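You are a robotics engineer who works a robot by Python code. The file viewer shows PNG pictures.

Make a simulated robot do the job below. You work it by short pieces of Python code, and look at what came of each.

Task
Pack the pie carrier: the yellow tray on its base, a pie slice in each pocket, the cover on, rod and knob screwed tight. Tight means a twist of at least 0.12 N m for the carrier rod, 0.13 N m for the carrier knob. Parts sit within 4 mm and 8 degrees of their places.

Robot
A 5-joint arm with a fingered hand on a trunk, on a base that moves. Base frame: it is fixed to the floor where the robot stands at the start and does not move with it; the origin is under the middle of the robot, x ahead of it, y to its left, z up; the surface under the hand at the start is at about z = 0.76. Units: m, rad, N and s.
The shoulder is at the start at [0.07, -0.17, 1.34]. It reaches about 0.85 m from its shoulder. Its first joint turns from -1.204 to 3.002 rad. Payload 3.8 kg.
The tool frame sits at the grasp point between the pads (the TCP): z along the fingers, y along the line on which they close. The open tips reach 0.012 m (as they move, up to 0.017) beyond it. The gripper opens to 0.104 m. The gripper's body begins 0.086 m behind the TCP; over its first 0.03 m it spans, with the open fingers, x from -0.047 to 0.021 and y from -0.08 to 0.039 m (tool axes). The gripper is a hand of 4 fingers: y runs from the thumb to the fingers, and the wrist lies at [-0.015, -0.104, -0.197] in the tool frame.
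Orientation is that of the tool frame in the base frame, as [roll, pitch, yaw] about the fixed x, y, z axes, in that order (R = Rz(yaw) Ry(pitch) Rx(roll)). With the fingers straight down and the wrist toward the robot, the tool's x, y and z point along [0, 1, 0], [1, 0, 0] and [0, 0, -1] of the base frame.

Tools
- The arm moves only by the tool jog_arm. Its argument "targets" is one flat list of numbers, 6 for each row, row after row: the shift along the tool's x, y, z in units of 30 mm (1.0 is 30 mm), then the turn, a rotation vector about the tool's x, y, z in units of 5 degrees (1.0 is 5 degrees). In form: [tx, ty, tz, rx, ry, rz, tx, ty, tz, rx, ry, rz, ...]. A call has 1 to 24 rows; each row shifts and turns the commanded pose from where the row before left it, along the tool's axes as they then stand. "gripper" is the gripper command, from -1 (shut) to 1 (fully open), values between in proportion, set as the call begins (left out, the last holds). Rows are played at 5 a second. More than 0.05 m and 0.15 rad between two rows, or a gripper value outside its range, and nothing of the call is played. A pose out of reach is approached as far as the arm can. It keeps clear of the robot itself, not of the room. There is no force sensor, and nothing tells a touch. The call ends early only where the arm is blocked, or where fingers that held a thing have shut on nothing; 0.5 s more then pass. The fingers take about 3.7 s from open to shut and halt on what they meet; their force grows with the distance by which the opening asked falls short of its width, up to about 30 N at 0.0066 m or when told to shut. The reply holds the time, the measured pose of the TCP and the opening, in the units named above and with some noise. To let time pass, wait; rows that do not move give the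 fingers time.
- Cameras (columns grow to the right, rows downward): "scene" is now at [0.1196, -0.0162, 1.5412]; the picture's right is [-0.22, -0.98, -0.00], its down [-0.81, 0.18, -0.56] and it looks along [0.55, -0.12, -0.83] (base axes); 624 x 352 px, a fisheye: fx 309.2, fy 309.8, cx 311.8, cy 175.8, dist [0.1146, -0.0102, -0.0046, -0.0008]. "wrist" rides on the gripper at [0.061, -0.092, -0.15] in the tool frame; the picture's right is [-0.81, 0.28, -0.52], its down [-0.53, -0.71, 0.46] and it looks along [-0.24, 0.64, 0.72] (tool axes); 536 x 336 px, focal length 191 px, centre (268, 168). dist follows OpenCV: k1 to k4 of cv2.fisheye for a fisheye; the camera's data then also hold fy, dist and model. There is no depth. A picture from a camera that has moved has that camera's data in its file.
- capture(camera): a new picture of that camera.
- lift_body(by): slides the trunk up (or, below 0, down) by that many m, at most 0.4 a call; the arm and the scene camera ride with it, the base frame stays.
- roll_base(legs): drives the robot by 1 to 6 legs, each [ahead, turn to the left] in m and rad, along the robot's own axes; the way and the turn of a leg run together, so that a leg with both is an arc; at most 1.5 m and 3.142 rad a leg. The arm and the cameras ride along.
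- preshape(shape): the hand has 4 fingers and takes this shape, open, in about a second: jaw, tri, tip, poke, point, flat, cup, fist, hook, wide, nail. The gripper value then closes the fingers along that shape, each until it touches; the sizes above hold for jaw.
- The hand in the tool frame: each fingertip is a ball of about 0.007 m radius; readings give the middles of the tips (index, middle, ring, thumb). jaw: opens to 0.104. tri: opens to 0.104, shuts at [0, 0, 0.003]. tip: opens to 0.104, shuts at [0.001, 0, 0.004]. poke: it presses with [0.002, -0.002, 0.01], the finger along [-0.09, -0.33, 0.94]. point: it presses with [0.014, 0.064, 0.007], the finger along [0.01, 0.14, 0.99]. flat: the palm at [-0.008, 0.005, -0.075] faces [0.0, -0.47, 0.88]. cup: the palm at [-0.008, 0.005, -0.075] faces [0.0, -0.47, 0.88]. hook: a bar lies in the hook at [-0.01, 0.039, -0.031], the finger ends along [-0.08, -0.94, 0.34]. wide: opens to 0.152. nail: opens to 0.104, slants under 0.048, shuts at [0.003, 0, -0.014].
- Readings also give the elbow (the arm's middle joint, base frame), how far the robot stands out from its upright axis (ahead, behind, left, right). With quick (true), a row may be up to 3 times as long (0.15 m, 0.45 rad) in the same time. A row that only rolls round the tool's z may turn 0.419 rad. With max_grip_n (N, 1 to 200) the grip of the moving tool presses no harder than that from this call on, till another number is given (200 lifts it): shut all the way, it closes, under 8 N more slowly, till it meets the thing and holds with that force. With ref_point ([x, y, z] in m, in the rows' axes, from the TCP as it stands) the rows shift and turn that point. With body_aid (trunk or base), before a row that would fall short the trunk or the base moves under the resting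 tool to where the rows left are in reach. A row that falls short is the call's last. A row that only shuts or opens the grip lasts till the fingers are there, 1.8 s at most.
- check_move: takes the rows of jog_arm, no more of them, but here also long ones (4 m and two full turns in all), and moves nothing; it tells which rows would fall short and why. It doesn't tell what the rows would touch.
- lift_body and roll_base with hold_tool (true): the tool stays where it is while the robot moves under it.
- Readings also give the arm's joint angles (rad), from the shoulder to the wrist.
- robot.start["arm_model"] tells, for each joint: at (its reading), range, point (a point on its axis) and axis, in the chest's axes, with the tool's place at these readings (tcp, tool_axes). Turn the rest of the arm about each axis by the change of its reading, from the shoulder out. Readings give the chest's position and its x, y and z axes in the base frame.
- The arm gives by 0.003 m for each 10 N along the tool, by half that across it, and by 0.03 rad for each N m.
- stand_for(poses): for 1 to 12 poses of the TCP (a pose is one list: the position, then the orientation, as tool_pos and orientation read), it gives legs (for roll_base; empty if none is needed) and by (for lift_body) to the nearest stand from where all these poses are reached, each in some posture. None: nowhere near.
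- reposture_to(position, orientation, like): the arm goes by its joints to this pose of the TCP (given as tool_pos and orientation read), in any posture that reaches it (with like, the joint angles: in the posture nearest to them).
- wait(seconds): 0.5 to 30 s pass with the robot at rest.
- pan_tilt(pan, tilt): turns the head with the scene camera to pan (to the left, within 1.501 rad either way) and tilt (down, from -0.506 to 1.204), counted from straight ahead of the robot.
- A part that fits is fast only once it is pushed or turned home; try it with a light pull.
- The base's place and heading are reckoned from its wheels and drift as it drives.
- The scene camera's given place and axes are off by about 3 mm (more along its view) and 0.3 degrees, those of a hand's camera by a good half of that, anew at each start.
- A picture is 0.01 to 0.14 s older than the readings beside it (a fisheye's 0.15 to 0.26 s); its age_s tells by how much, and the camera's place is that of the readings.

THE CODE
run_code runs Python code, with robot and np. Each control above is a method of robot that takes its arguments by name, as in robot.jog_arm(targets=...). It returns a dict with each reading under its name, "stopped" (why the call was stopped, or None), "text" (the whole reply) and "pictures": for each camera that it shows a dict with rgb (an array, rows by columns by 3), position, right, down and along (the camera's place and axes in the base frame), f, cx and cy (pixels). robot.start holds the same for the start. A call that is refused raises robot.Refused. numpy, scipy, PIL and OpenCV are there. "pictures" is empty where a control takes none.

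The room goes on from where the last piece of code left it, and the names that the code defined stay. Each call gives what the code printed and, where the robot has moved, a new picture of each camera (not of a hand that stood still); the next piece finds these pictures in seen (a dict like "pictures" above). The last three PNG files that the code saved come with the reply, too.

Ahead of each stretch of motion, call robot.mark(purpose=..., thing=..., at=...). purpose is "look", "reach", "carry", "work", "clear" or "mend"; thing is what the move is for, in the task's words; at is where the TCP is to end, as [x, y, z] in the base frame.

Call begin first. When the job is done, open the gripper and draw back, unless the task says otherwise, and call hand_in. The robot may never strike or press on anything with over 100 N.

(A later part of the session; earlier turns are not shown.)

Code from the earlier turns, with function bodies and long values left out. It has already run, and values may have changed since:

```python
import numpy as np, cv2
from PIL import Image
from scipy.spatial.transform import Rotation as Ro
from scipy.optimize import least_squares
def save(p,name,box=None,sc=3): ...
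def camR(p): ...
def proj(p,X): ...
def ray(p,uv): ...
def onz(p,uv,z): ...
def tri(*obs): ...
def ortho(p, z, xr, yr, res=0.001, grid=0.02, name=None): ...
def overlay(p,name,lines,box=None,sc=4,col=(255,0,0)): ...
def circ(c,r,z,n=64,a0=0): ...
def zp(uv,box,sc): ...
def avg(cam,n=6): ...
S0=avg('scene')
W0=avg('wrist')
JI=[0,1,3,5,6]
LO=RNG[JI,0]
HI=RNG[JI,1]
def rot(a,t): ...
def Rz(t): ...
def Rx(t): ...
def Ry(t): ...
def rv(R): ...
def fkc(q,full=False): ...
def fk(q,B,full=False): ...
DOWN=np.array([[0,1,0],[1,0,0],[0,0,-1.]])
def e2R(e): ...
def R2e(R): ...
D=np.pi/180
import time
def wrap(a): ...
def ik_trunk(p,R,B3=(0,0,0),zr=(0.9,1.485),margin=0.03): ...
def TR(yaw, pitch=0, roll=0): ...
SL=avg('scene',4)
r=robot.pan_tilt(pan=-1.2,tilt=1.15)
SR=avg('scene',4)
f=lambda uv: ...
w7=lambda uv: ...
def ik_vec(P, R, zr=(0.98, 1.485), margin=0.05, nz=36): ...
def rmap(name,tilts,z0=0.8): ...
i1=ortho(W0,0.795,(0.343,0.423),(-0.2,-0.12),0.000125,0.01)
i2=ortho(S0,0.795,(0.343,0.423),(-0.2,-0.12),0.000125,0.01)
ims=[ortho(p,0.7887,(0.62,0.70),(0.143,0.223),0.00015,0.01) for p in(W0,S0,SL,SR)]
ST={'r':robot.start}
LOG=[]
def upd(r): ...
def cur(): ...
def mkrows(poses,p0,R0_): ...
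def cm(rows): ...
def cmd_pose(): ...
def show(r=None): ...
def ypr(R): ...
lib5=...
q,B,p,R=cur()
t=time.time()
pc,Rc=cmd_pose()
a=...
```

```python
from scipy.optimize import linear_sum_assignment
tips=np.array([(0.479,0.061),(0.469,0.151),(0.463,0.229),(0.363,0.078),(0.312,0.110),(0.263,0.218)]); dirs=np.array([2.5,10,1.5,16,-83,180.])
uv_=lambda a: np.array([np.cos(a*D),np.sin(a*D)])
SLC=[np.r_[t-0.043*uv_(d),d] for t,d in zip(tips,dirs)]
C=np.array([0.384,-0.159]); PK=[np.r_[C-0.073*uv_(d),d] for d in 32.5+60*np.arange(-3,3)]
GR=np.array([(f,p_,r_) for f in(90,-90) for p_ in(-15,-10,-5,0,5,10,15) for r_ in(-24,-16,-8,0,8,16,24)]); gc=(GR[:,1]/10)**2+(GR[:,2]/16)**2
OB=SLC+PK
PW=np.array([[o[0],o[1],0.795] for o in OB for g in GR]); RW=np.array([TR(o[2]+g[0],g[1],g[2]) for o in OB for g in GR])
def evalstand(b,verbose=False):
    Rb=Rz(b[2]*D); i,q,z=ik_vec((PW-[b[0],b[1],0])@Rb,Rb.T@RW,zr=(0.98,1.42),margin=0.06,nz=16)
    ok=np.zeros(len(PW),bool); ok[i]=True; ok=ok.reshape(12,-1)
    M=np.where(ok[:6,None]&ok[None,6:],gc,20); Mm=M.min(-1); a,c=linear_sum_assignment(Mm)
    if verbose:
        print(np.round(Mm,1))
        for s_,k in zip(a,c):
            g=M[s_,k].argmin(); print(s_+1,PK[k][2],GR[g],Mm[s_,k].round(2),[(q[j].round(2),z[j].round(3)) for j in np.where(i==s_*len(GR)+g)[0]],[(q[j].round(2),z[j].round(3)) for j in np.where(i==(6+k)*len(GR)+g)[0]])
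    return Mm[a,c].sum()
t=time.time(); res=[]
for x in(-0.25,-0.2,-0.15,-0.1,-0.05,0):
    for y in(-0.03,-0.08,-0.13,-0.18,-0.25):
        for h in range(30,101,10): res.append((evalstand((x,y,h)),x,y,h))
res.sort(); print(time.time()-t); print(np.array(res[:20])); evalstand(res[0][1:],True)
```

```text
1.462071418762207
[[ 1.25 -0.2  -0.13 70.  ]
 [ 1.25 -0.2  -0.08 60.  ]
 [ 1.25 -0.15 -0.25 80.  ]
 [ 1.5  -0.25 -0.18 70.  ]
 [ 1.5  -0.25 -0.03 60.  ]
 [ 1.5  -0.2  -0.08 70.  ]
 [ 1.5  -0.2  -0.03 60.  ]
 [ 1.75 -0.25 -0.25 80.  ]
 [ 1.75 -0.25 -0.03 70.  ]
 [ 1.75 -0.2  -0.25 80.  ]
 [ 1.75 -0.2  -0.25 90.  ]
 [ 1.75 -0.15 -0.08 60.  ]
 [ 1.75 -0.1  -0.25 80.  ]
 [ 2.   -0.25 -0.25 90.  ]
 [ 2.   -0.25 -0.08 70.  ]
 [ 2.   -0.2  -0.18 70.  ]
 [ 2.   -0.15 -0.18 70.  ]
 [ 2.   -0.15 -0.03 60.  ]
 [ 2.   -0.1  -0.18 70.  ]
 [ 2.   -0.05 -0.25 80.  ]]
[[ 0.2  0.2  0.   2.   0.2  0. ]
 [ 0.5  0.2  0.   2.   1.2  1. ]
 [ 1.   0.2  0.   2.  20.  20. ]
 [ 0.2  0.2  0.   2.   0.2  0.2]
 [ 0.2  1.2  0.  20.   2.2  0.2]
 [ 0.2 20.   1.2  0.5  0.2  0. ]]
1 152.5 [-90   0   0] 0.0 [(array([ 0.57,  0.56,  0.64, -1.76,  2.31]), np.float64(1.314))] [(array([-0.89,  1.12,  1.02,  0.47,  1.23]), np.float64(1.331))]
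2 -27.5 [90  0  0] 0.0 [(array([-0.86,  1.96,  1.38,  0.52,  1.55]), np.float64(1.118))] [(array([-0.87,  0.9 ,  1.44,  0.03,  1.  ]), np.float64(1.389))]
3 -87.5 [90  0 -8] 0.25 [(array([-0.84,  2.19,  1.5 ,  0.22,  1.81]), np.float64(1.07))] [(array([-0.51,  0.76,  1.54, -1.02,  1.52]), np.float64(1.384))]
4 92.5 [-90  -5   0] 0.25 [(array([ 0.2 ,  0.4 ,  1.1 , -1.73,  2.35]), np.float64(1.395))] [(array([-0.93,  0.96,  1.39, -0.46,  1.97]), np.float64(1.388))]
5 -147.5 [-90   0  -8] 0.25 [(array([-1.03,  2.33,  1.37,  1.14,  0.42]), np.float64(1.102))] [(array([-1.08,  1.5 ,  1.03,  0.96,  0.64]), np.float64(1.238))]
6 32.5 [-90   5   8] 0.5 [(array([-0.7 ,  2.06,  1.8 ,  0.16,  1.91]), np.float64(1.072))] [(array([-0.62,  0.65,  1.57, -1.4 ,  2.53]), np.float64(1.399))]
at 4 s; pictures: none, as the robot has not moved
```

```python
def opts(p,yaws,b,pitches=(0,),rolls=(0,),zr=(0.98,1.46)):
    for y in yaws:
        for pt in pitches:
            for rl in rolls:
                o=ik_trunk(p,TR(y,pt,rl),b,zr=zr)
                if o: print('   ',y,pt,rl,[(np.round(q,2).tolist(),round(z,3)) for q,z in o])
for L,h in((0.17,60),(0.19,60),(0.19,65),(0.21,65),(0.23,65)):
    b=(-L*np.sin(h*D)/(h*D),-L*(1-np.cos(h*D))/(h*D),h*D); print(np.round(b,3),evalstand((b[0],b[1],h)))
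    print(' tray pick'); opts((0.659,0.183,0.779),(5,),b,(0,5),(-5,0,5))
    print(' tray place'); opts((0.384,-0.159,0.795),(-27.5,32.5),b,(0,),(-5,0,5))
L,h=0.19,62;b=(-L*np.sin(h*D)/(h*D),-L*(1-np.cos(h*D))/(h*D),h)
evalstand(b,True)
```

```text
[-0.141 -0.081  1.047] 2.75
 tray pick
    5 0 0 [([0.86, 0.56, 0.6, -0.99, 0.62], 1.176)]
    5 0 5 [([1.05, 0.55, 0.07, -0.58, 0.59], 1.224)]
    5 5 0 [([0.76, 0.6, 0.93, -1.17, 0.66], 1.119)]
    5 5 5 [([0.77, 0.54, 0.53, -0.73, 0.72], 1.229)]
 tray place
    -27.5 0 -5 [([-0.59, 0.72, 1.7, -1.28, 1.86], 1.375)]
    -27.5 0 0 [([-0.68, 0.78, 1.77, -1.22, 1.99], 1.362)]
    -27.5 0 5 [([-0.79, 0.88, 1.86, -1.18, 2.17], 1.338)]
    32.5 0 0 [([-0.61, 0.67, 1.21, -0.11, 1.01], 1.456)]
    32.5 0 5 [([-0.72, 0.77, 1.33, -0.08, 1.19], 1.421)]
[-0.157 -0.091  1.047] 3.0
 tray pick
    5 0 5 [([1.1, 0.56, 0.14, -0.7, 0.55], 1.177)]
    5 5 5 [([0.87, 0.56, 0.49, -0.77, 0.66], 1.191)]
 tray place
    -27.5 0 -5 [([-0.52, 0.7, 1.62, -1.26, 1.81], 1.383)]
    -27.5 0 0 [([-0.6, 0.75, 1.68, -1.19, 1.93], 1.374)]
    -27.5 0 5 [([-0.7, 0.83, 1.77, -1.14, 2.08], 1.354)]
    32.5 0 0 [([-0.68, 0.78, 1.37, -0.2, 1.13], 1.418)]
    32.5 0 5 [([-0.76, 0.86, 1.41, -0.13, 1.28], 1.397)]
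[-0.152 -0.097  1.134] 2.0
 tray pick
    5 0 0 [([0.95, 0.63, 0.35, -0.84, 0.61], 1.186)]
    5 5 0 [([0.77, 0.65, 0.67, -0.95, 0.71], 1.173)]
    5 5 5 [([0.89, 0.61, 0.24, -0.57, 0.7], 1.231)]
 tray place
    -27.5 0 -5 [([-0.57, 0.69, 1.56, -1.2, 1.91], 1.404)]
    -27.5 0 0 [([-0.67, 0.75, 1.64, -1.15, 2.04], 1.387)]
    -27.5 0 5 [([-0.79, 0.85, 1.76, -1.12, 2.23], 1.359)]
    32.5 0 5 [([-0.63, 0.69, 1.11, 0.03, 1.16], 1.456)]
[-0.168 -0.107  1.134] 2.0
 tray pick
    5 0 0 [([1.13, 0.71, 0.69, -1.33, 0.47], 0.993), ([1.04, 0.67, 0.46, -1.03, 0.55], 1.106)]
    5 5 0 [([0.89, 0.67, 0.69, -1.06, 0.62], 1.105)]
    5 5 5 [([0.98, 0.63, 0.24, -0.64, 0.64], 1.187)]
 tray place
    -27.5 0 -5 [([-0.5, 0.68, 1.47, -1.17, 1.86], 1.412)]
    -27.5 0 0 [([-0.59, 0.72, 1.55, -1.12, 1.98], 1.399)]
    -27.5 0 5 [([-0.7, 0.8, 1.66, -1.09, 2.14], 1.375)]
    32.5 0 5 [([-0.68, 0.77, 1.22, -0.04, 1.24], 1.429)]
[-0.184 -0.117  1.134] 1.25
 tray pick
    5 0 5 [([1.25, 0.68, 0.24, -0.93, 0.48], 1.065)]
    5 5 5 [([1.07, 0.66, 0.3, -0.78, 0.59], 1.126)]
 tray place
    -27.5 0 -5 [([-0.43, 0.66, 1.39, -1.14, 1.81], 1.419)]
    -27.5 0 0 [([-0.51, 0.7, 1.46, -1.09, 1.92], 1.409)]
    -27.5 0 5 [([-0.61, 0.77, 1.56, -1.05, 2.06], 1.389)]
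    32.5 0 0 [([-0.65, 0.78, 1.27, -0.17, 1.2], 1.424)]
    32.5 0 5 [([-0.73, 0.85, 1.3, -0.09, 1.34], 1.404)]
[[ 0.2  0.5  0.   3.2  0.5  0.2]
 [ 0.2  0.5  0.   3.2 20.   1.2]
 [ 0.5  0.5  0.   3.2 20.  20. ]
 [ 0.2  0.5  0.   3.2  2.5  1.2]
 [ 1.   1.2  0.5 20.   0.5  0.2]
 [ 0.5 20.   2.   0.2  2.   0. ]]
1 152.5 [-90  -5   0] 0.25 [(array([ 0.41,  0.43,  0.88, -1.74,  2.35]), np.float64(1.36))] [(array([-1.01,  1.26,  1.29,  0.29,  1.25]), np.float64(1.322))]
2 -147.5 [90  0  8] 0.25 [(array([-0.79,  2.1 ,  1.52,  0.61,  1.67]), np.float64(1.075))] [(array([-0.22,  0.62,  1.27, -1.29,  2.2 ]), np.float64(1.412))]
3 -27.5 [90  0  0] 0.0 [(array([-0.68,  2.35,  1.63,  0.37,  1.97]), np.float64(0.998))] [(array([-0.93,  0.93,  1.64, -0.06,  0.92]), np.float64(1.37))]
4 -87.5 [90 -5 -8] 0.5 [(array([-0.98,  1.87,  2.04, -0.16,  1.14]), np.float64(1.208))] [(array([-0.46,  0.65,  1.6 , -1.04,  1.31]), np.float64(1.4))]
5 92.5 [-90  -5  -8] 0.5 [(array([-0.94,  2.5 ,  1.69,  0.87,  0.45]), np.float64(1.096))] [(array([-0.8 ,  0.84,  1.48, -0.67,  1.6 ]), np.float64(1.409))]
6 32.5 [-90   0   8] 0.25 [(array([-0.6 ,  2.36,  1.99,  0.15,  2.11]), np.float64(1.012))] [(array([-0.73,  0.67,  1.8 , -1.41,  2.5 ]), np.float64(1.374))]
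at 4 s; pictures: none, as the robot has not moved
```

```python
robot.mark(purpose='reach',thing='yellow tray',at=[0.659,0.183,0.779])
r=upd(robot.roll_base(legs=[[-0.185,1.134]])); print(r['text'])
```

```text
time_s: 7.7
tool_pos: [0.2886, 0.1418, 0.9856]
orientation: [-3.141, 0.0, 2.72]
width: 0.1034
shape: jaw
fingertips: [[0.0059, 0.0581, 0.0031], [-0.0103, 0.0588, 0.0037], [-0.0281, 0.059, 0.0001], [-0.0001, -0.0588, 0.0016]]
joint angles: [-0.927, 2.077, 0.0, 2.311, 0.0, -0.74, 2.075]
elbow: [0.3658, -0.0868, 1.4156]
trunk travel left (down, up): [-0.793, 0.147]
robot x, y, heading: [-0.15, -0.094, 1.152]
stands out: [0.472, 0.272, 0.309, 0.547]
chest position: [-0.1497, -0.0954, 1.3404]
chest axes: [[0.4084, 0.9128, 0.0001], [-0.9128, 0.4084, 0.0004], [0.0003, -0.0003, 1.0]]
head pan, tilt: [-1.201, 1.15]
at 8 s; pictures: scene, wrist
```

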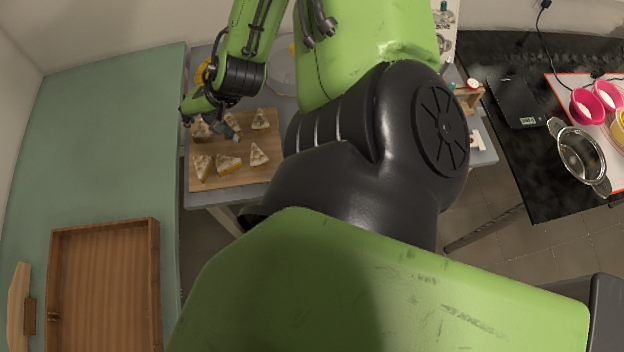

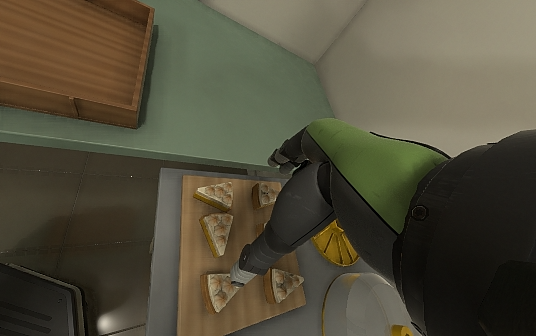

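```python
lib6=r'''
PICS=[]
def snap(cam='wrist',n=4,tag=''):
    p=avg(cam,n); p['r']={k:v for k,v in ST['r'].items() if k!='pictures'}; p['cam']=cam; p['tag']=tag; PICS.append(p); return p
def ik5(p,R,B,q0,wp=1000,wr=(50,50,50),zfree=False,off=np.zeros(3)):
    # least squares; wr: weights about world x,y,z. off: tool point that is to be at p
    def f(x):
        Bx=np.r_[B[:3],x[5]] if zfree else B
        pp,RR=fk(x[:5],Bx); return np.r_[wp*(pp+RR@off-p),np.array(wr)*rv(RR@R.T),0.01*(x[:5]-q0)]
    x0=np.clip(q0,LO+0.021,HI-0.021); lo=LO+0.02; hi=HI-0.02
    if zfree: x0=np.r_[x0,B[3]]; lo=np.r_[lo,0.9]; hi=np.r_[hi,1.49]
    s=least_squares(f,x0,bounds=(lo,hi)); return s.x
def plan(qa,qb,B,zmin=None,up=None,wup=3,N=12,wline=3):
    s=np.linspace(0,1,N+1)[1:-1]; Qi=qa+np.outer(s,qb-qa)
    pa=fk(qa,B)[0]; pb=fk(qb,B)[0]
    def f(x):
        Q=np.vstack([qa,x.reshape(-1,5),qb]); o=[np.diff(Q,axis=0).ravel(),2*np.diff(Q,2,axis=0).ravel()]
        F=[fk(q,B) for q in Q]; P=np.array([a for a,b in F])
        o.append(wline*np.diff(P,axis=0).ravel()); o.append(3*wline*np.diff(P,2,axis=0).ravel())
        if zmin is not None:
            zm=np.array([zmin(a) if callable(zmin) else zmin for a in P[1:-1]]); o.append(60*np.maximum(0,zm-P[1:-1,2]))
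        if up is not None: o.append(wup*np.array([(b@up)[:2] for a,b in F[1:-1]]).ravel())
        return np.concatenate(o)
    lo=np.tile(LO+0.02,N-1);hi=np.tile(HI-0.02,N-1)
    x=least_squares(f,np.clip(Qi.ravel(),lo+1e-4,hi-1e-4),bounds=(lo,hi),max_nfev=40).x
    return np.vstack([qa,x.reshape(-1,5),qb])
from scipy.interpolate import CubicSpline
def resample(Q,B,dp=0.04,dr=0.13,dq=0.22,nmin=1):
    cs=CubicSpline(np.linspace(0,1,len(Q)),Q); s=np.linspace(0,1,201); Qd=cs(s); F=[fk(q,B) for q in Qd]
    c=np.r_[0,np.cumsum([max(np.linalg.norm(F[i+1][0]-F[i][0])/dp,np.linalg.norm(rv(F[i][1].T@F[i+1][1]))/dr,abs(Qd[i+1]-Qd[i]).max()/dq) for i in range(200)])]
    n=max(nmin,int(np.ceil(c[-1]+(1 if c[-1]>2 else 0)))); w=np.ones(n)
    if n>3: w[0]=w[-1]=0.5
    t=np.cumsum(w)/w.sum()*c[-1]
    return cs(np.interp(t,c,s))
def describe(Q,B,up=np.array([0,0,-1.])):
    for q in Q:
        p,R,P,A=fk(q,B,True); print(q.round(2),'tcp',p.round(3),'ypr',ypr(R).round(0),'tilt %.0f'%(np.arccos(np.clip((R@up)[2],-1,1))/D),'wrist',P[3].round(2),'elbow',P[2].round(2))
def run(Q,B=None,check=True,hold=0,**kw):
    if B is None: B=cur()[1]
    poses=[fk(q,B) for q in Q]; poses+= [poses[-1]]*hold
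    k=int(np.ceil(len(poses)/24)); n=int(np.ceil(len(poses)/k)); pc,Rc=cmd_pose()
    rows=mkrows(poses,pc,Rc)
    for i in range(0,len(poses),n):
        if check and i==0:
            t=cm(rows[i:i+n])['text']
            if not t.startswith('every'): print('NOT RUN',t); return None
        r=upd(robot.jog_arm(targets=[float(v) for v in rows[i:i+n].ravel()],**kw)); kw={}
        if r['stopped']: print(r['text']); break
    show(); q,B2,p,R=cur(); print('  err mm',(1000*(p-poses[-1][0])).round(1),'deg',(rv(R@poses[-1][1].T)/D).round(2)); return r
def lift(by):
    r=upd(robot.lift_body(by=float(by))); show(); return r
def g_of(w): return float(np.clip(w/0.104*2-1,-1,1))
'''
open('lib6.py','w').write(lib6); exec(lib6)
W0['r']={k:v for k,v in robot.start.items() if k!='pictures'}; W0['cam']='wrist'; W0['tag']='start'; PICS.append(W0)
W1=snap(tag='after drive'); S1=snap('scene',tag='after drive')
q,B,p,R=cur(); print(p,fk(q,B)[0],cmd_pose())
print(' tray pick'); opts((0.659,0.183,0.779),(5,),B[:3],(0,3,5),(-3,0,3,5))
print(' tray place'); opts((0.384,-0.159,0.795),(-27.5,32.5),B[:3],(0,3,5),(-3,0,3,5))
print(onz(W1,np.array([[305.,305],[183,176]]),0.7747), onz(S0,np.array([a((480,493)),a((105,596))]),0.7747))
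save(S1,'a.png',(420,20,540,180),7); save(W1,'b.png',(150,160,420,336),5)
```

```text
[0.2886 0.1418 0.9856] [0.2886 0.1417 0.9855] (array([0.2889, 0.1416, 0.9852]), array([[-0.9129,  0.4083, -0.0011],
       [ 0.4083,  0.9129, -0.0012],
       [ 0.0005, -0.0015, -1.    ]]))
 tray pick
    5 0 -3 [([0.88, 0.66, 0.54, -1.0, 0.62], 1.164)]
    5 0 0 [([0.95, 0.64, 0.28, -0.78, 0.62], 1.2)]
    5 3 -3 [([0.79, 0.67, 0.7, -1.06, 0.66], 1.151)]
    5 3 0 [([0.82, 0.64, 0.48, -0.83, 0.69], 1.203)]
    5 3 3 [([0.92, 0.63, 0.21, -0.62, 0.67], 1.226)]
    5 5 -3 [([0.75, 0.69, 0.82, -1.12, 0.68], 1.133)]
    5 5 0 [([0.75, 0.65, 0.62, -0.89, 0.73], 1.193)]
    5 5 3 [([0.81, 0.63, 0.38, -0.67, 0.73], 1.229)]
    5 5 5 [([0.9, 0.63, 0.18, -0.52, 0.7], 1.239)]
 tray place
    -27.5 0 -3 [([-0.63, 0.71, 1.58, -1.17, 1.98], 1.401)]
    -27.5 0 0 [([-0.69, 0.75, 1.64, -1.14, 2.07], 1.388)]
    -27.5 0 3 [([-0.76, 0.81, 1.71, -1.13, 2.18], 1.372)]
    -27.5 0 5 [([-0.82, 0.87, 1.77, -1.12, 2.26], 1.358)]
    -27.5 3 -3 [([-0.7, 0.79, 1.73, -1.28, 2.06], 1.364)]
    -27.5 3 0 [([-0.77, 0.84, 1.79, -1.26, 2.16], 1.352)]
    -27.5 3 3 [([-0.85, 0.91, 1.85, -1.24, 2.28], 1.336)]
    -27.5 3 5 [([-0.91, 0.97, 1.9, -1.23, 2.38], 1.323)]
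    -27.5 5 -3 [([-0.75, 0.84, 1.82, -1.35, 2.11], 1.342)]
    -27.5 5 0 [([-0.81, 0.89, 1.87, -1.33, 2.22], 1.331)]
    -27.5 5 3 [([-0.9, 0.97, 1.92, -1.31, 2.34], 1.316)]
    -27.5 5 5 [([-0.96, 1.04, 1.97, -1.29, 2.45], 1.304)]
Traceback (most recent call last):
  File "code16", line 60, in <module>
    print(onz(W1,np.array([[305.,305],[183,176]]),0.7747), onz(S0,np.array([a((480,493)),a((105,596))]),0.7747))
                                                                            ~^^^^^^^^^^^
TypeError: 'int' object is not callable
at 8 s; pictures: scene, wrist
```

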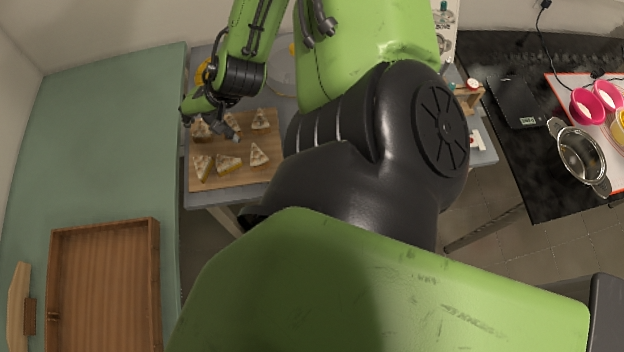

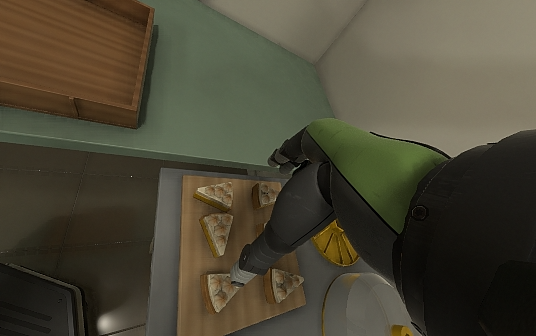

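```python
i1=ortho(W1,0.808,(0.23,0.52),(0.0,0.29),0.0004,0.02); i2=ortho(S1,0.808,(0.23,0.52),(0.0,0.29),0.0004,0.02)
Image.fromarray(np.hstack([i1,i2])).save('b.png')
save(S1,'a.png',(420,20,540,180),7)
q,B,p,R=cur()
qg,zg=ik_trunk((0.659,0.185,0.779),TR(5,3,-1),B[:3])[0]; print(qg,zg)
Q=resample(plan(q,qg,B,zmin=0.94),B); describe(Q,B)
```

```text
[ 1.1235  0.7566  0.9698 -1.565   0.4528] 0.9131637367785358
[-0.89  2.01  2.3  -0.76  2.03] tcp [0.306 0.146 0.992] ypr [64.  3. -1.] tilt 3 wrist [0.27 0.04 1.18] elbow [ 0.37 -0.11  1.41]
[-0.81  1.89  2.27 -0.8   1.94] tcp [0.34  0.152 1.005] ypr [60.  8. -2.] tilt 9 wrist [0.28 0.03 1.19] elbow [ 0.37 -0.14  1.39]
[-0.73  1.76  2.24 -0.84  1.84] tcp [0.374 0.156 1.02 ] ypr [56. 14. -3.] tilt 14 wrist [0.29 0.03 1.19] elbow [ 0.36 -0.18  1.37]
[-0.63  1.64  2.2  -0.88  1.75] tcp [0.408 0.159 1.035] ypr [52. 19. -4.] tilt 19 wrist [0.31 0.03 1.19] elbow [ 0.36 -0.2   1.34]
[-0.53  1.52  2.15 -0.93  1.65] tcp [0.442 0.161 1.05 ] ypr [46. 24. -4.] tilt 24 wrist [0.32 0.03 1.19] elbow [ 0.35 -0.22  1.31]
[-0.41  1.4   2.1  -0.98  1.55] tcp [0.475 0.162 1.066] ypr [41. 28. -4.] tilt 28 wrist [0.34 0.04 1.19] elbow [ 0.34 -0.23  1.28]
[-0.27  1.28  2.03 -1.03  1.44] tcp [0.509 0.162 1.082] ypr [34. 31. -3.] tilt 31 wrist [0.35 0.05 1.2 ] elbow [ 0.33 -0.23  1.24]
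[-0.11  1.17  1.95 -1.1   1.32] tcp [0.544 0.164 1.097] ypr [27. 33. -1.] tilt 33 wrist [0.37 0.07 1.21] elbow [ 0.33 -0.21  1.21]
[ 0.07  1.06  1.84 -1.17  1.19] tcp [0.577 0.166 1.114] ypr [19. 33.  0.] tilt 33 wrist [0.4  0.09 1.22] elbow [ 0.32 -0.18  1.18]
[ 0.28  0.97  1.71 -1.26  1.04] tcp [0.608 0.17  1.131] ypr [12. 31.  1.] tilt 31 wrist [0.43 0.11 1.25] elbow [ 0.32 -0.14  1.16]
[ 0.48  0.89  1.56 -1.34  0.9 ] tcp [0.633 0.175 1.147] ypr [ 7. 26.  1.] tilt 26 wrist [0.46 0.13 1.28] elbow [ 0.33 -0.09  1.16]
[ 0.68  0.83  1.39 -1.42  0.76] tcp [0.649 0.179 1.164] ypr [ 4. 20.  1.] tilt 20 wrist [0.48 0.15 1.31] elbow [ 0.33 -0.05  1.18]
[ 0.87  0.79  1.22 -1.49  0.63] tcp [0.658 0.182 1.181] ypr [ 3. 13. -0.] tilt 13 wrist [0.51 0.16 1.35] elbow [ 0.34 -0.02  1.21]
[ 1.04  0.77  1.05 -1.54  0.51] tcp [0.66  0.184 1.198] ypr [ 4.  6. -1.] tilt 6 wrist [0.54 0.16 1.38] elbow [0.34 0.01 1.24]
[ 1.12  0.76  0.97 -1.56  0.45] tcp [0.659 0.185 1.206] ypr [ 5.  3. -1.] tilt 3 wrist [0.55 0.16 1.4 ] elbow [0.34 0.02 1.26]
at 8 s; pictures: b.png, a.png
```

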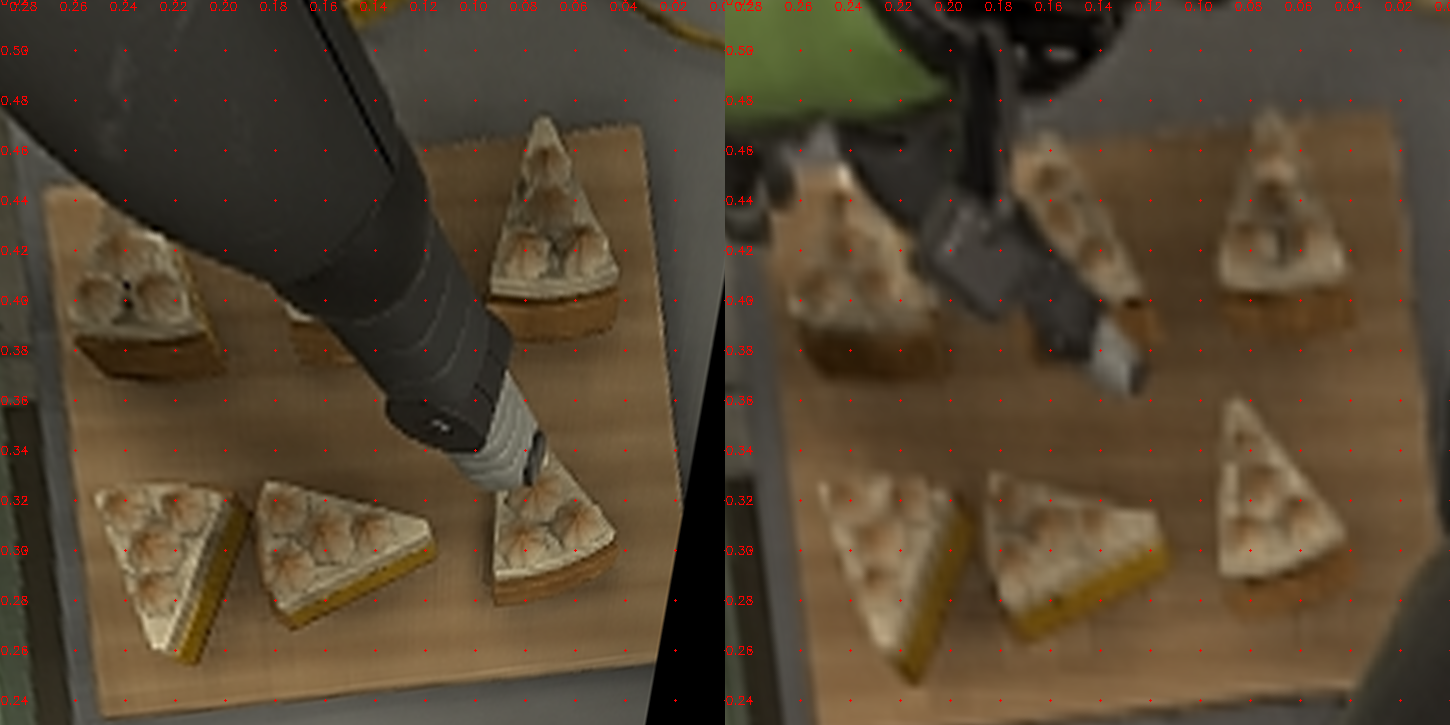

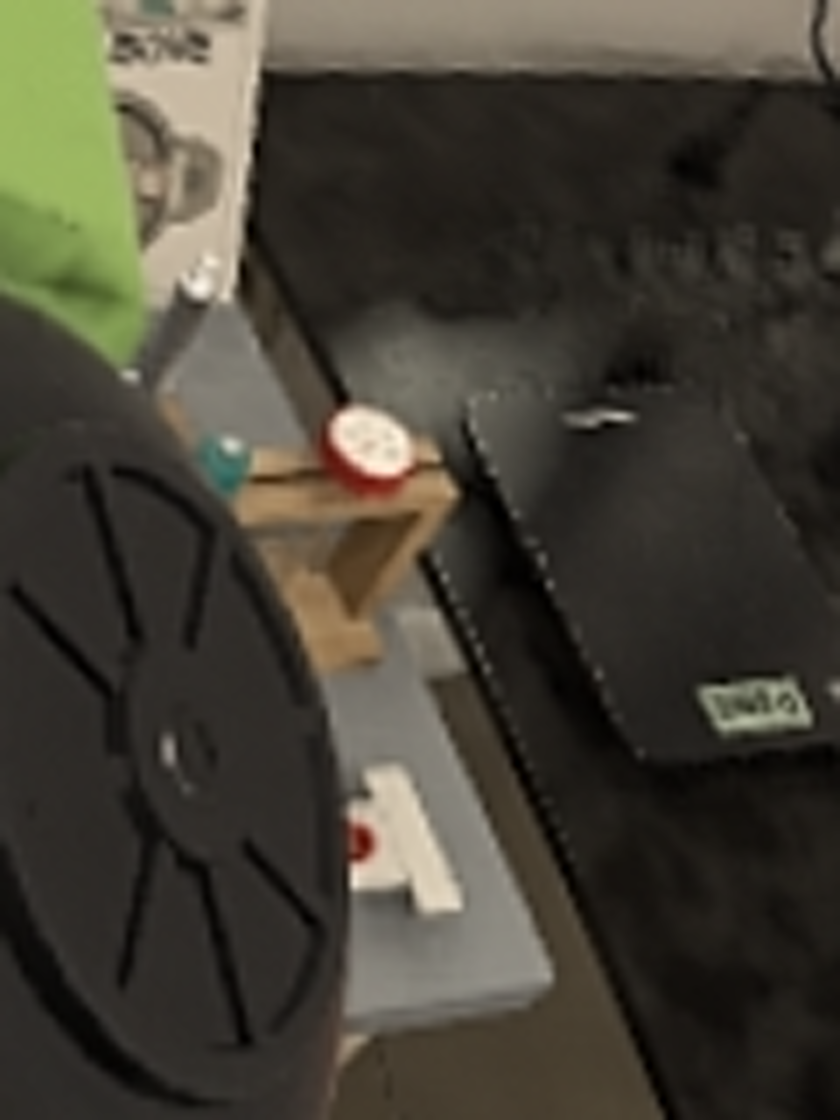

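```python
qg,zg=max(ik_trunk((0.652,0.198,0.784),TR(6,3,-1),B[:3]),key=lambda t:t[1]); print(qg,zg)
Q=resample(plan(q,qg,B,zmin=0.93),B); describe(Q[::3],B)
r=upd(robot.preshape(shape='tri')); print(r['fingertips'],r['width'])
r=run(Q,gripper=g_of(0.066)); print(r['fingertips'])
W2=snap(tag='tray hover'); S2=snap('scene',tag='tray hover'); save(W2,'a.png',None,3)
```

```text
[ 0.7984  0.6397  0.6359 -0.9743  0.6778] 1.1787270408555297
[-0.9   1.99  2.28 -0.74  2.03] tcp [0.308 0.143 0.987] ypr [63.  2.  0.] tilt 2 wrist [0.27 0.04 1.18] elbow [ 0.37 -0.11  1.4 ]
[-0.64  1.51  2.07 -0.74  1.74] tcp [0.423 0.143 0.996] ypr [46. 17.  3.] tilt 17 wrist [0.33 0.01 1.15] elbow [ 0.35 -0.23  1.31]
[-0.23  1.06  1.75 -0.78  1.41] tcp [0.539 0.147 0.988] ypr [25. 25.  8.] tilt 27 wrist [0.4  0.03 1.12] elbow [ 0.3  -0.23  1.17]
[ 0.36  0.74  1.18 -0.9   0.99] tcp [0.636 0.177 0.956] ypr [ 8. 18.  5.] tilt 19 wrist [0.48 0.12 1.11] elbow [ 0.29 -0.09  1.12]
[ 0.8   0.64  0.64 -0.97  0.68] tcp [0.652 0.198 0.946] ypr [ 6.  3. -1.] tilt 3 wrist [0.54 0.17 1.14] elbow [0.31 0.01 1.17]
[[0.0092, 0.0586, 0.0034], [-0.009, 0.0589, 0.0041], [-0.0259, -0.007, -0.0497], [-0.0001, -0.0588, 0.0016]] 0.1023
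t 11.7 stopped: None | pos [0.6504, 0.1988, 0.9456] ypr [ 6.08  2.9  -1.03] w 0.0652 q [ 0.798  0.639  0.637 -0.976  0.677] B [-0.1499 -0.0954  1.1502  1.3404]
  err mm [-1.5  0.6 -0.2] deg [-0.04  0.11  0.08]
[[0.0086, 0.0406, 0.0044], [-0.0093, 0.0403, 0.0041], [-0.0248, -0.0075, -0.0554], [-0.0006, -0.0405, 0.0035]]
at 12 s; pictures: scene, wrist, a.png
```

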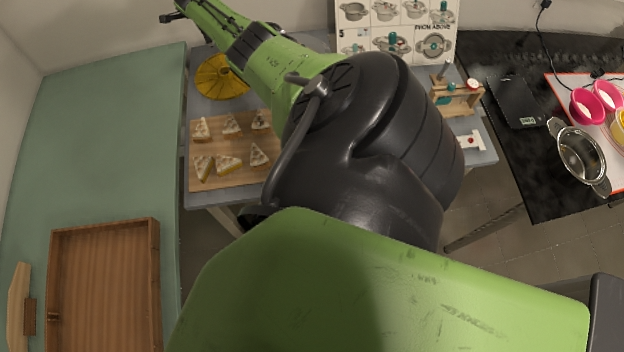

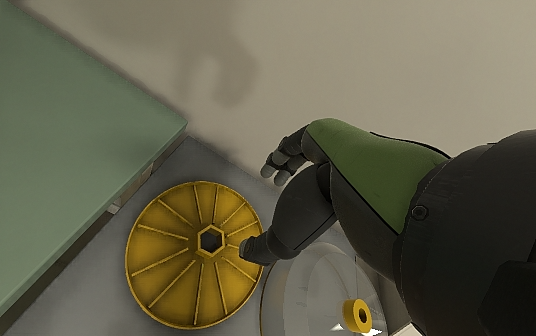

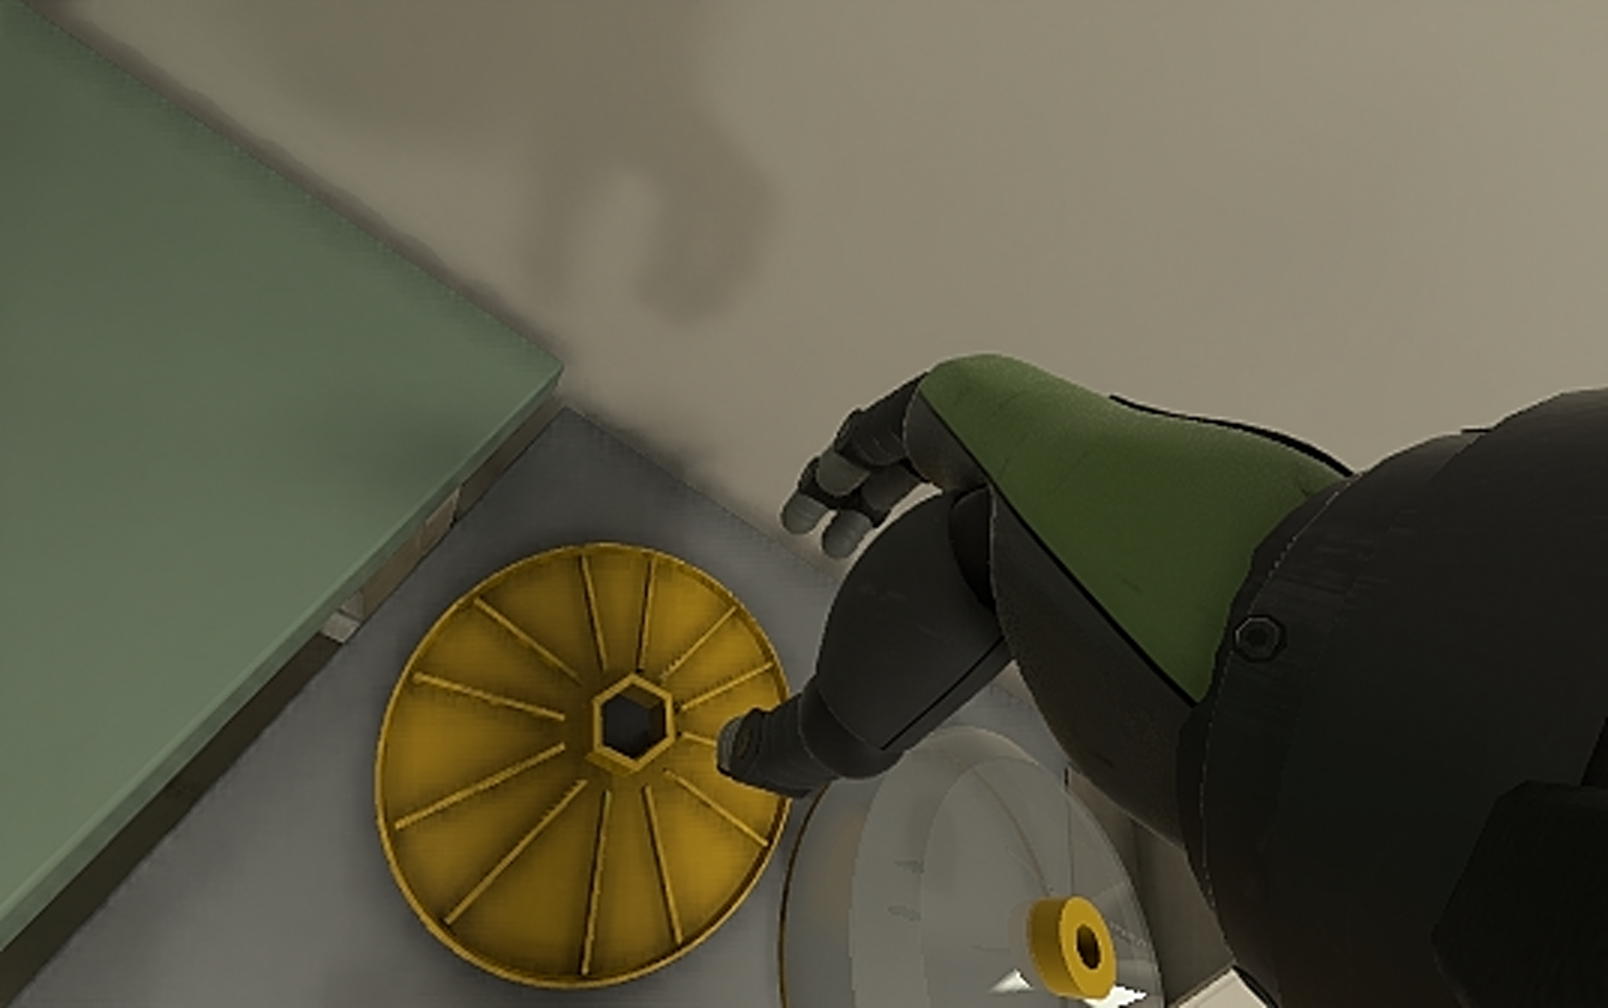

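```python
print(onz(W2,zp((633,718),(0,0),3),0.7887))
lift(-0.12)
W3=snap(tag='tray hover2')
save(W3,'a.png',(100,110,340,336),6)
ims=[ortho(p,0.7887,(0.61,0.69),(0.16,0.24),0.000125,0.01) for p in(W2,W3)]; Image.fromarray(np.hstack(ims)).save('b.png')
ims=[ortho(p,0.770,(0.53,0.77),(0.08,0.32),0.0003,0.02) for p in(W2,W3)]; Image.fromarray(np.hstack(ims)).save('c.png')
```

```text
[0.655  0.2009 0.7887]
t 13.7 stopped: None | pos [0.6517, 0.1982, 0.8274] ypr [ 5.97  3.13 -0.98] w 0.0652 q [ 0.792  0.641  0.648 -0.979  0.681] B [-0.1498 -0.0956  1.1501  1.2217]
at 14 s; pictures: scene, wrist, a.png, b.png, c.png
```

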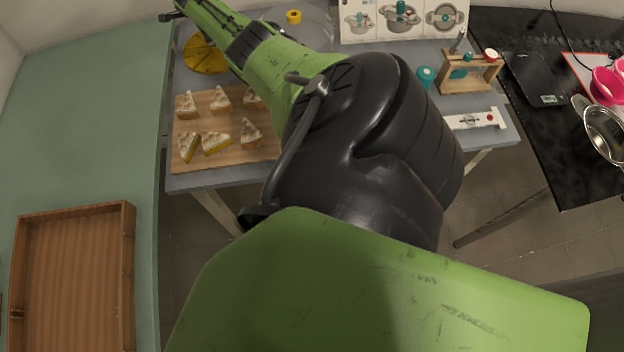

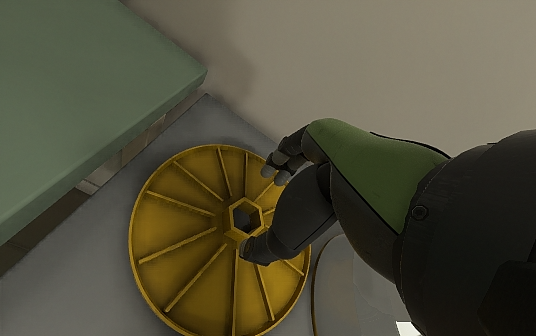

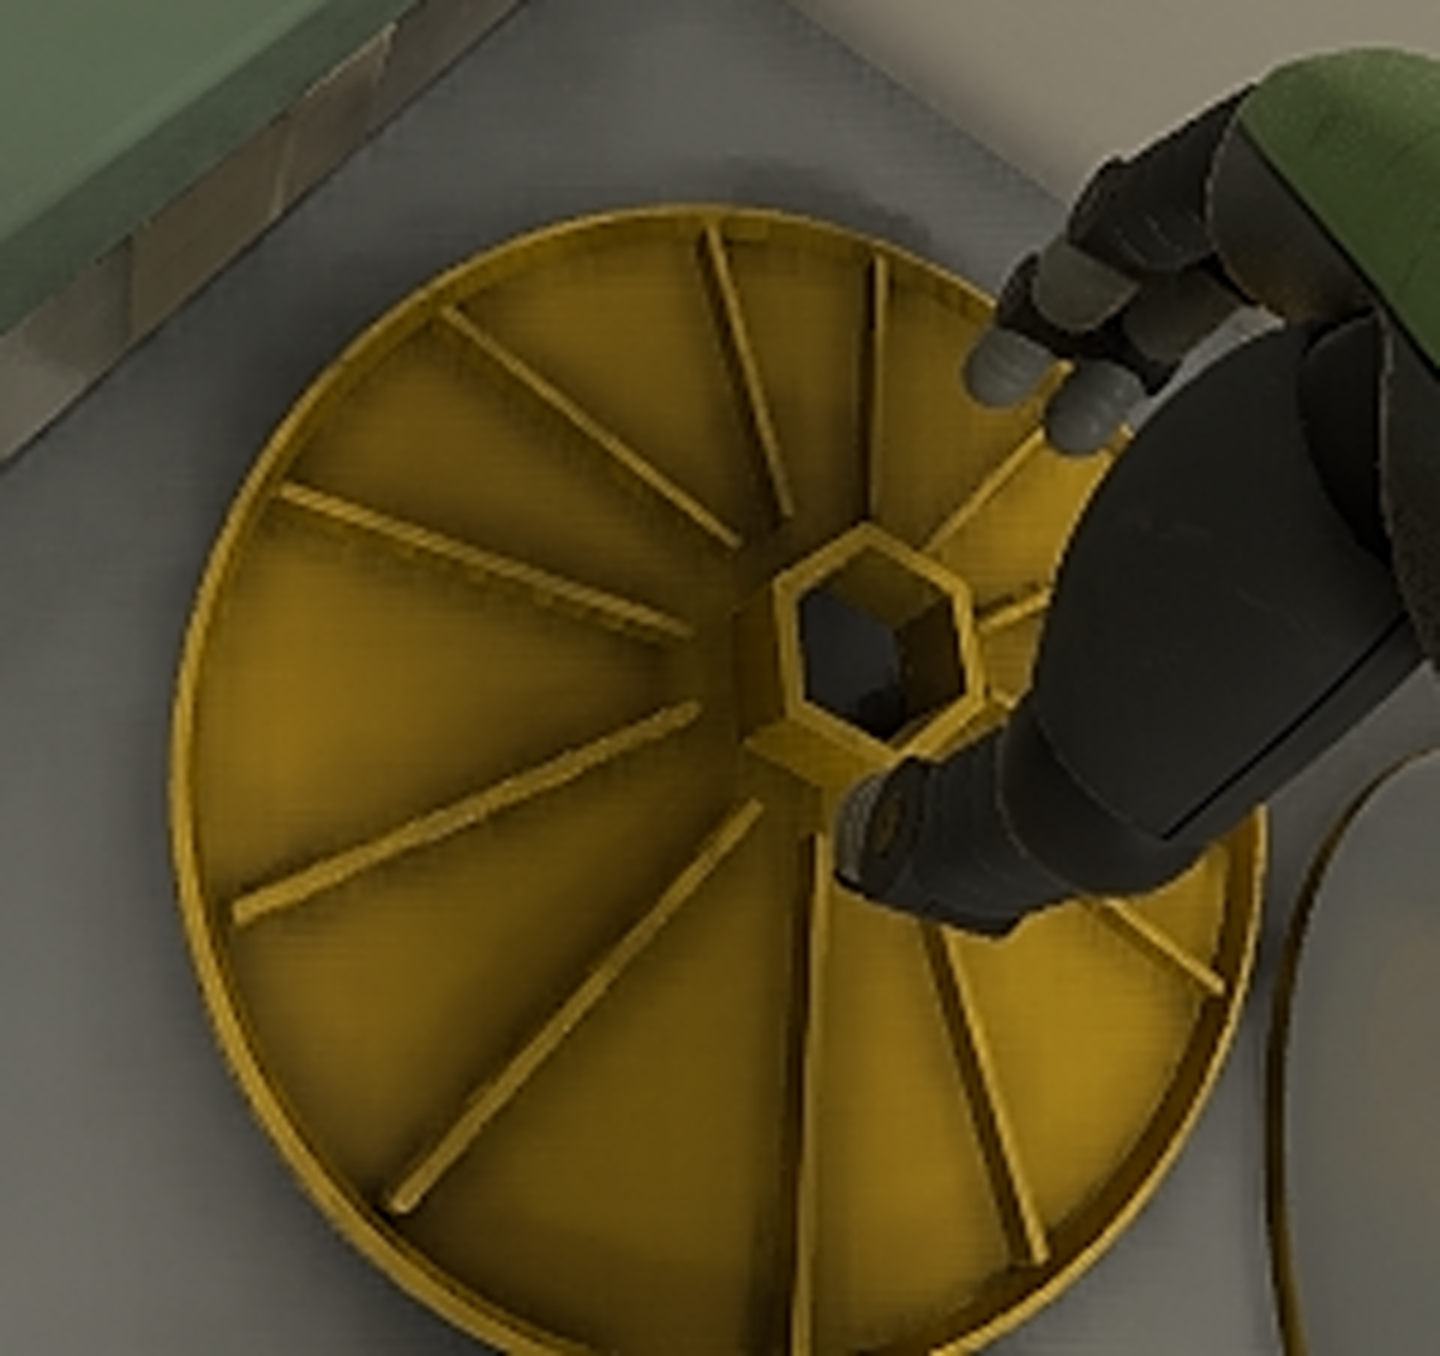

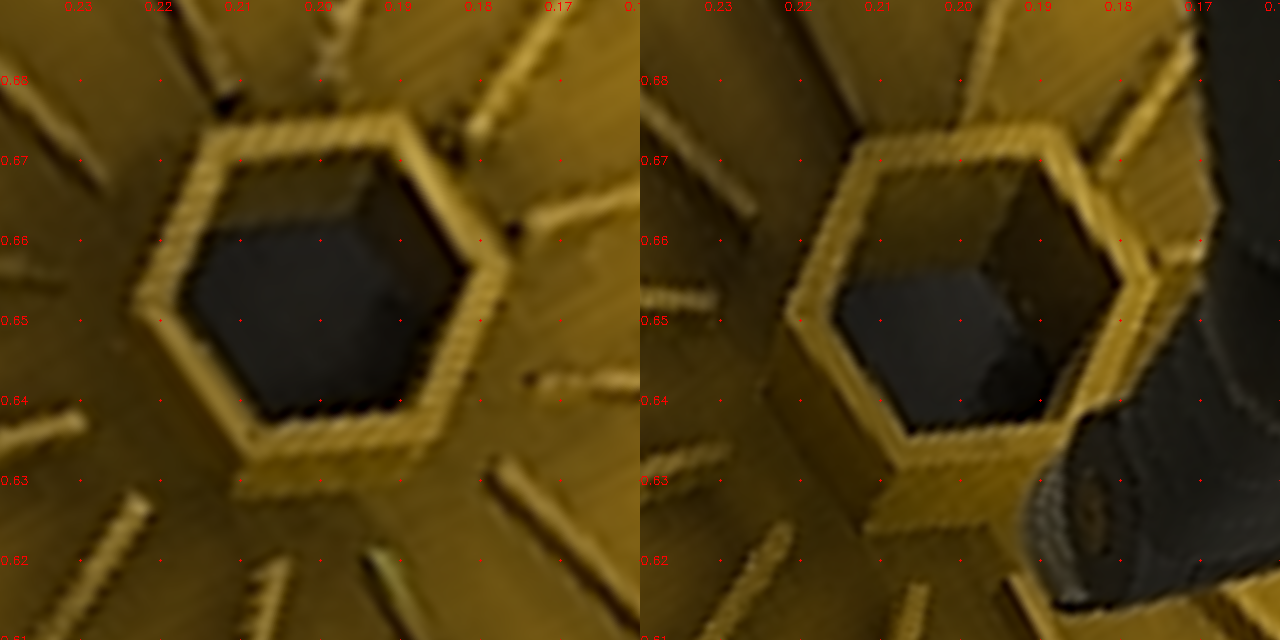

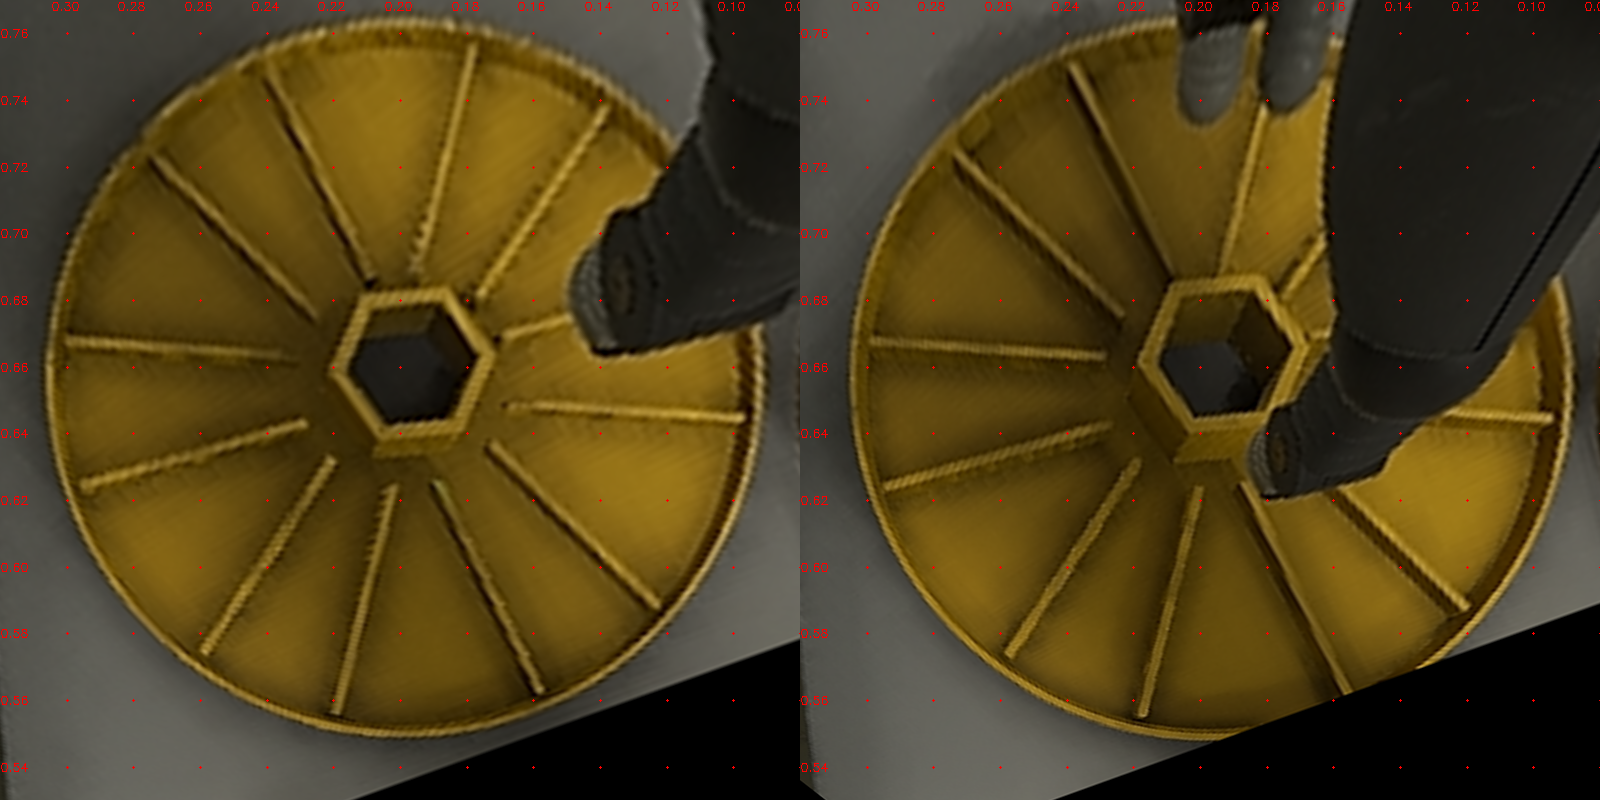

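```python
lib7=r'''
from scipy.ndimage import map_coordinates
def samp(im,uv): return map_coordinates(im,[uv[...,1],uv[...,0]],order=1,mode='nearest')
def seg(a,b,n,m=0.08):
    a=np.array(a,float);b=np.array(b,float);s=np.linspace(m,1-m,n)[:,None]; return a+(b-a)*s,np.tile((b-a)/np.linalg.norm(b-a),(n,1))
def arc(r,z,n,a0=0,a1=2*np.pi,c=(0,0)):
    a=a0+(a1-a0)*(np.arange(n)+.5)/n; return np.c_[c[0]+r*np.cos(a),c[1]+r*np.sin(a),np.full(n,z)],np.c_[-np.sin(a),np.cos(a),0*a]
def poseR(x): return Ro.from_rotvec([x[4],x[5],0]).as_matrix()@Rz(x[3])
def xf(x,P): return P@poseR(x).T+x[:3]
def tray_model(s):
    # origin on the hub top; x along a pocket. s: half angle, apex, rib z, hub apothem, rim r, rim z
    P=[];T=[];Wd=[]
    for k in range(6):
        Rk=Rz(k*60*D)
        for sg in(1,-1):
            d=np.array([np.cos(s[0]),sg*np.sin(s[0]),0]); o=np.array([s[1],0,s[2]])
            a,b=seg(o+0.026*d,o+0.091*d,12); P.append(a@Rk.T);T.append(b@Rk.T);Wd+=[0.002]*12
        a,b=seg([s[3],-s[3]*.577,0],[s[3],s[3]*.577,0],6,0.15); P.append(a@Rk.T);T.append(b@Rk.T);Wd+=[0.003]*6
    a,b=arc(s[4],s[5],90); P.append(a);T.append(b);Wd+=[0.002]*90
    return np.vstack(P),np.vstack(T),np.array(Wd)
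def normals(p,P,T):
    uv=proj(p,P); t=proj(p,P+1e-4*T)-uv; t/=np.linalg.norm(t,axis=1,keepdims=True)+1e-12
    return uv,np.c_[t[:,1],-t[:,0]]
def peak(resp,ts):
    j=np.clip(resp.argmax(1),1,len(ts)-2); i=np.arange(len(j)); a,b,c=resp[i,j-1],resp[i,j],resp[i,j+1]
    return ts[j]+np.clip(0.5*(a-c)/(a-2*b+c-1e-9),-1,1)*(ts[1]-ts[0]),b,(j>1)&(j<len(ts)-2)
def inimg(p,uv,m=3): return (uv[:,0]>m)&(uv[:,1]>m)&(uv[:,0]<p['rgb'].shape[1]-1-m)&(uv[:,1]<p['rgb'].shape[0]-1-m)
def find_ridge(p,P,T,Wd,rng=3,thr=8):
    uv,n=normals(p,P,T); side=np.cross(T,[0,0,1.]); w=abs(((proj(p,P+side*Wd[:,None])-uv)*n).sum(1))
    im=np.asarray(p['rgb'],float); g=im[...,0]*.5+im[...,1]*.5; ts=np.arange(-rng,rng+.01,.2)
    U=uv[:,None]+ts[None,:,None]*n[:,None]; o=(n*(w[:,None]/2+0.9))[:,None]; o2=(n*np.maximum(w[:,None]/2-0.6,0.1))[:,None]
    l=samp(g,U+o2)-samp(g,U+o); r=samp(g,U-o2)-samp(g,U-o)
    t,b,ok=peak(np.sqrt(np.maximum(l,0)*np.maximum(r,0)),ts); m=uv+t[:,None]*n
    ok&=(b>thr)&(samp(im[...,0],m)>2*samp(im[...,2],m))&inimg(p,m)
    return m,n,ok
def fit_tray(views,x,s,free=(0,1,2,3),sfree=(),rngs=(3,2,1.5,1.5),verbose=True):
    x=np.array(x,float);s=np.array(s,float);free=list(free);sfree=list(sfree)
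    for rng in rngs:
        P,T,Wd=tray_model(s); obs=[find_ridge(p,xf(x,P),T@poseR(x).T,Wd,rng) for p in views]
        def f(v):
            x[free]=v[:len(free)]; s[sfree]=v[len(free):]; X=xf(x,tray_model(s)[0])
            return np.concatenate([((proj(p,X)-m)*n).sum(1)[ok] for p,(m,n,ok) in zip(views,obs)])
        o=least_squares(f,np.r_[x[free],s[sfree]],loss='soft_l1',f_scale=0.25,x_scale=0.001); e=f(o.x)
    if verbose: print('tray',x[:3].round(4),'yaw,tilt',(x[3:]/D).round(2),'n',len(e),'med',np.median(abs(e)).round(3),s.round(4) if sfree else '')
    return x,s
def sph(p,c,r):
    d=c-p['position'];d/=np.linalg.norm(d);a=np.cross(d,[0.3,0.2,1]);a/=np.linalg.norm(a);b=np.cross(d,a);t=np.linspace(0,2*np.pi,33)[:,None]
    return c+r*(a*np.cos(t)+b*np.sin(t))
def tool_of(p): return np.array(p['r']['tool_pos']),e2R(p['r']['orientation'])
def tipsph(p):
    t,R=tool_of(p); return [(sph(p,t+R@np.array(f),0.007),(0,255,255)) for f in p['r']['fingertips']]
'''
open('lib7.py','w').write(lib7); exec(lib7)
xT,sT=fit_tray([W2,W3],[0.653,0.199,0.787,6.5*D,0,0],[18*D,0.008,-0.017,0.0183,0.106,-0.014],sfree=range(6))
for p_ in (W2,W3): fit_tray([p_],xT,sT,free=range(6))
fit_tray([W0],np.r_[0.659,0.183,0.787,5*D,0,0],sT,free=range(4))
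overlay(W3,'a.png',[P_[None] for P_ in xf(xT,tray_model(sT)[0])]+tipsph(W3),(100,110,340,336),6)
for p_ in (W0,W2,W3):
    t_,R_=tool_of(p_); print(R_.T@(p_['position']-t_),camR(p_)@R_)
```

```text
tray [0.6546 0.1984 0.7867] yaw,tilt [5.97 0.   0.  ] n 442 med 0.378 [ 0.3526  0.0129 -0.0132  0.0188  0.1051 -0.0125]
tray [0.6551 0.1992 0.7864] yaw,tilt [ 5.91  0.23 -0.08] n 240 med 0.078 
tray [0.6541 0.1978 0.7869] yaw,tilt [ 6.01  0.27 -0.04] n 200 med 0.089 
tray [0.6583 0.1811 0.7892] yaw,tilt [5. 0. 0.] n 122 med 0.122 
[ 0.0625 -0.0927 -0.1516] [[-0.8104  0.2738 -0.518 ]
 [-0.5322 -0.7138  0.4553]
 [-0.245   0.6446  0.7242]]
[ 0.0624 -0.0897 -0.1488] [[-0.8102  0.2742 -0.518 ]
 [-0.5327 -0.7131  0.4558]
 [-0.2443  0.6452  0.7239]]
[ 0.0616 -0.0912 -0.15  ] [[-0.8095  0.2764 -0.5179]
 [-0.5341 -0.7129  0.4544]
 [-0.2437  0.6445  0.7248]]
at 14 s; pictures: a.png
```

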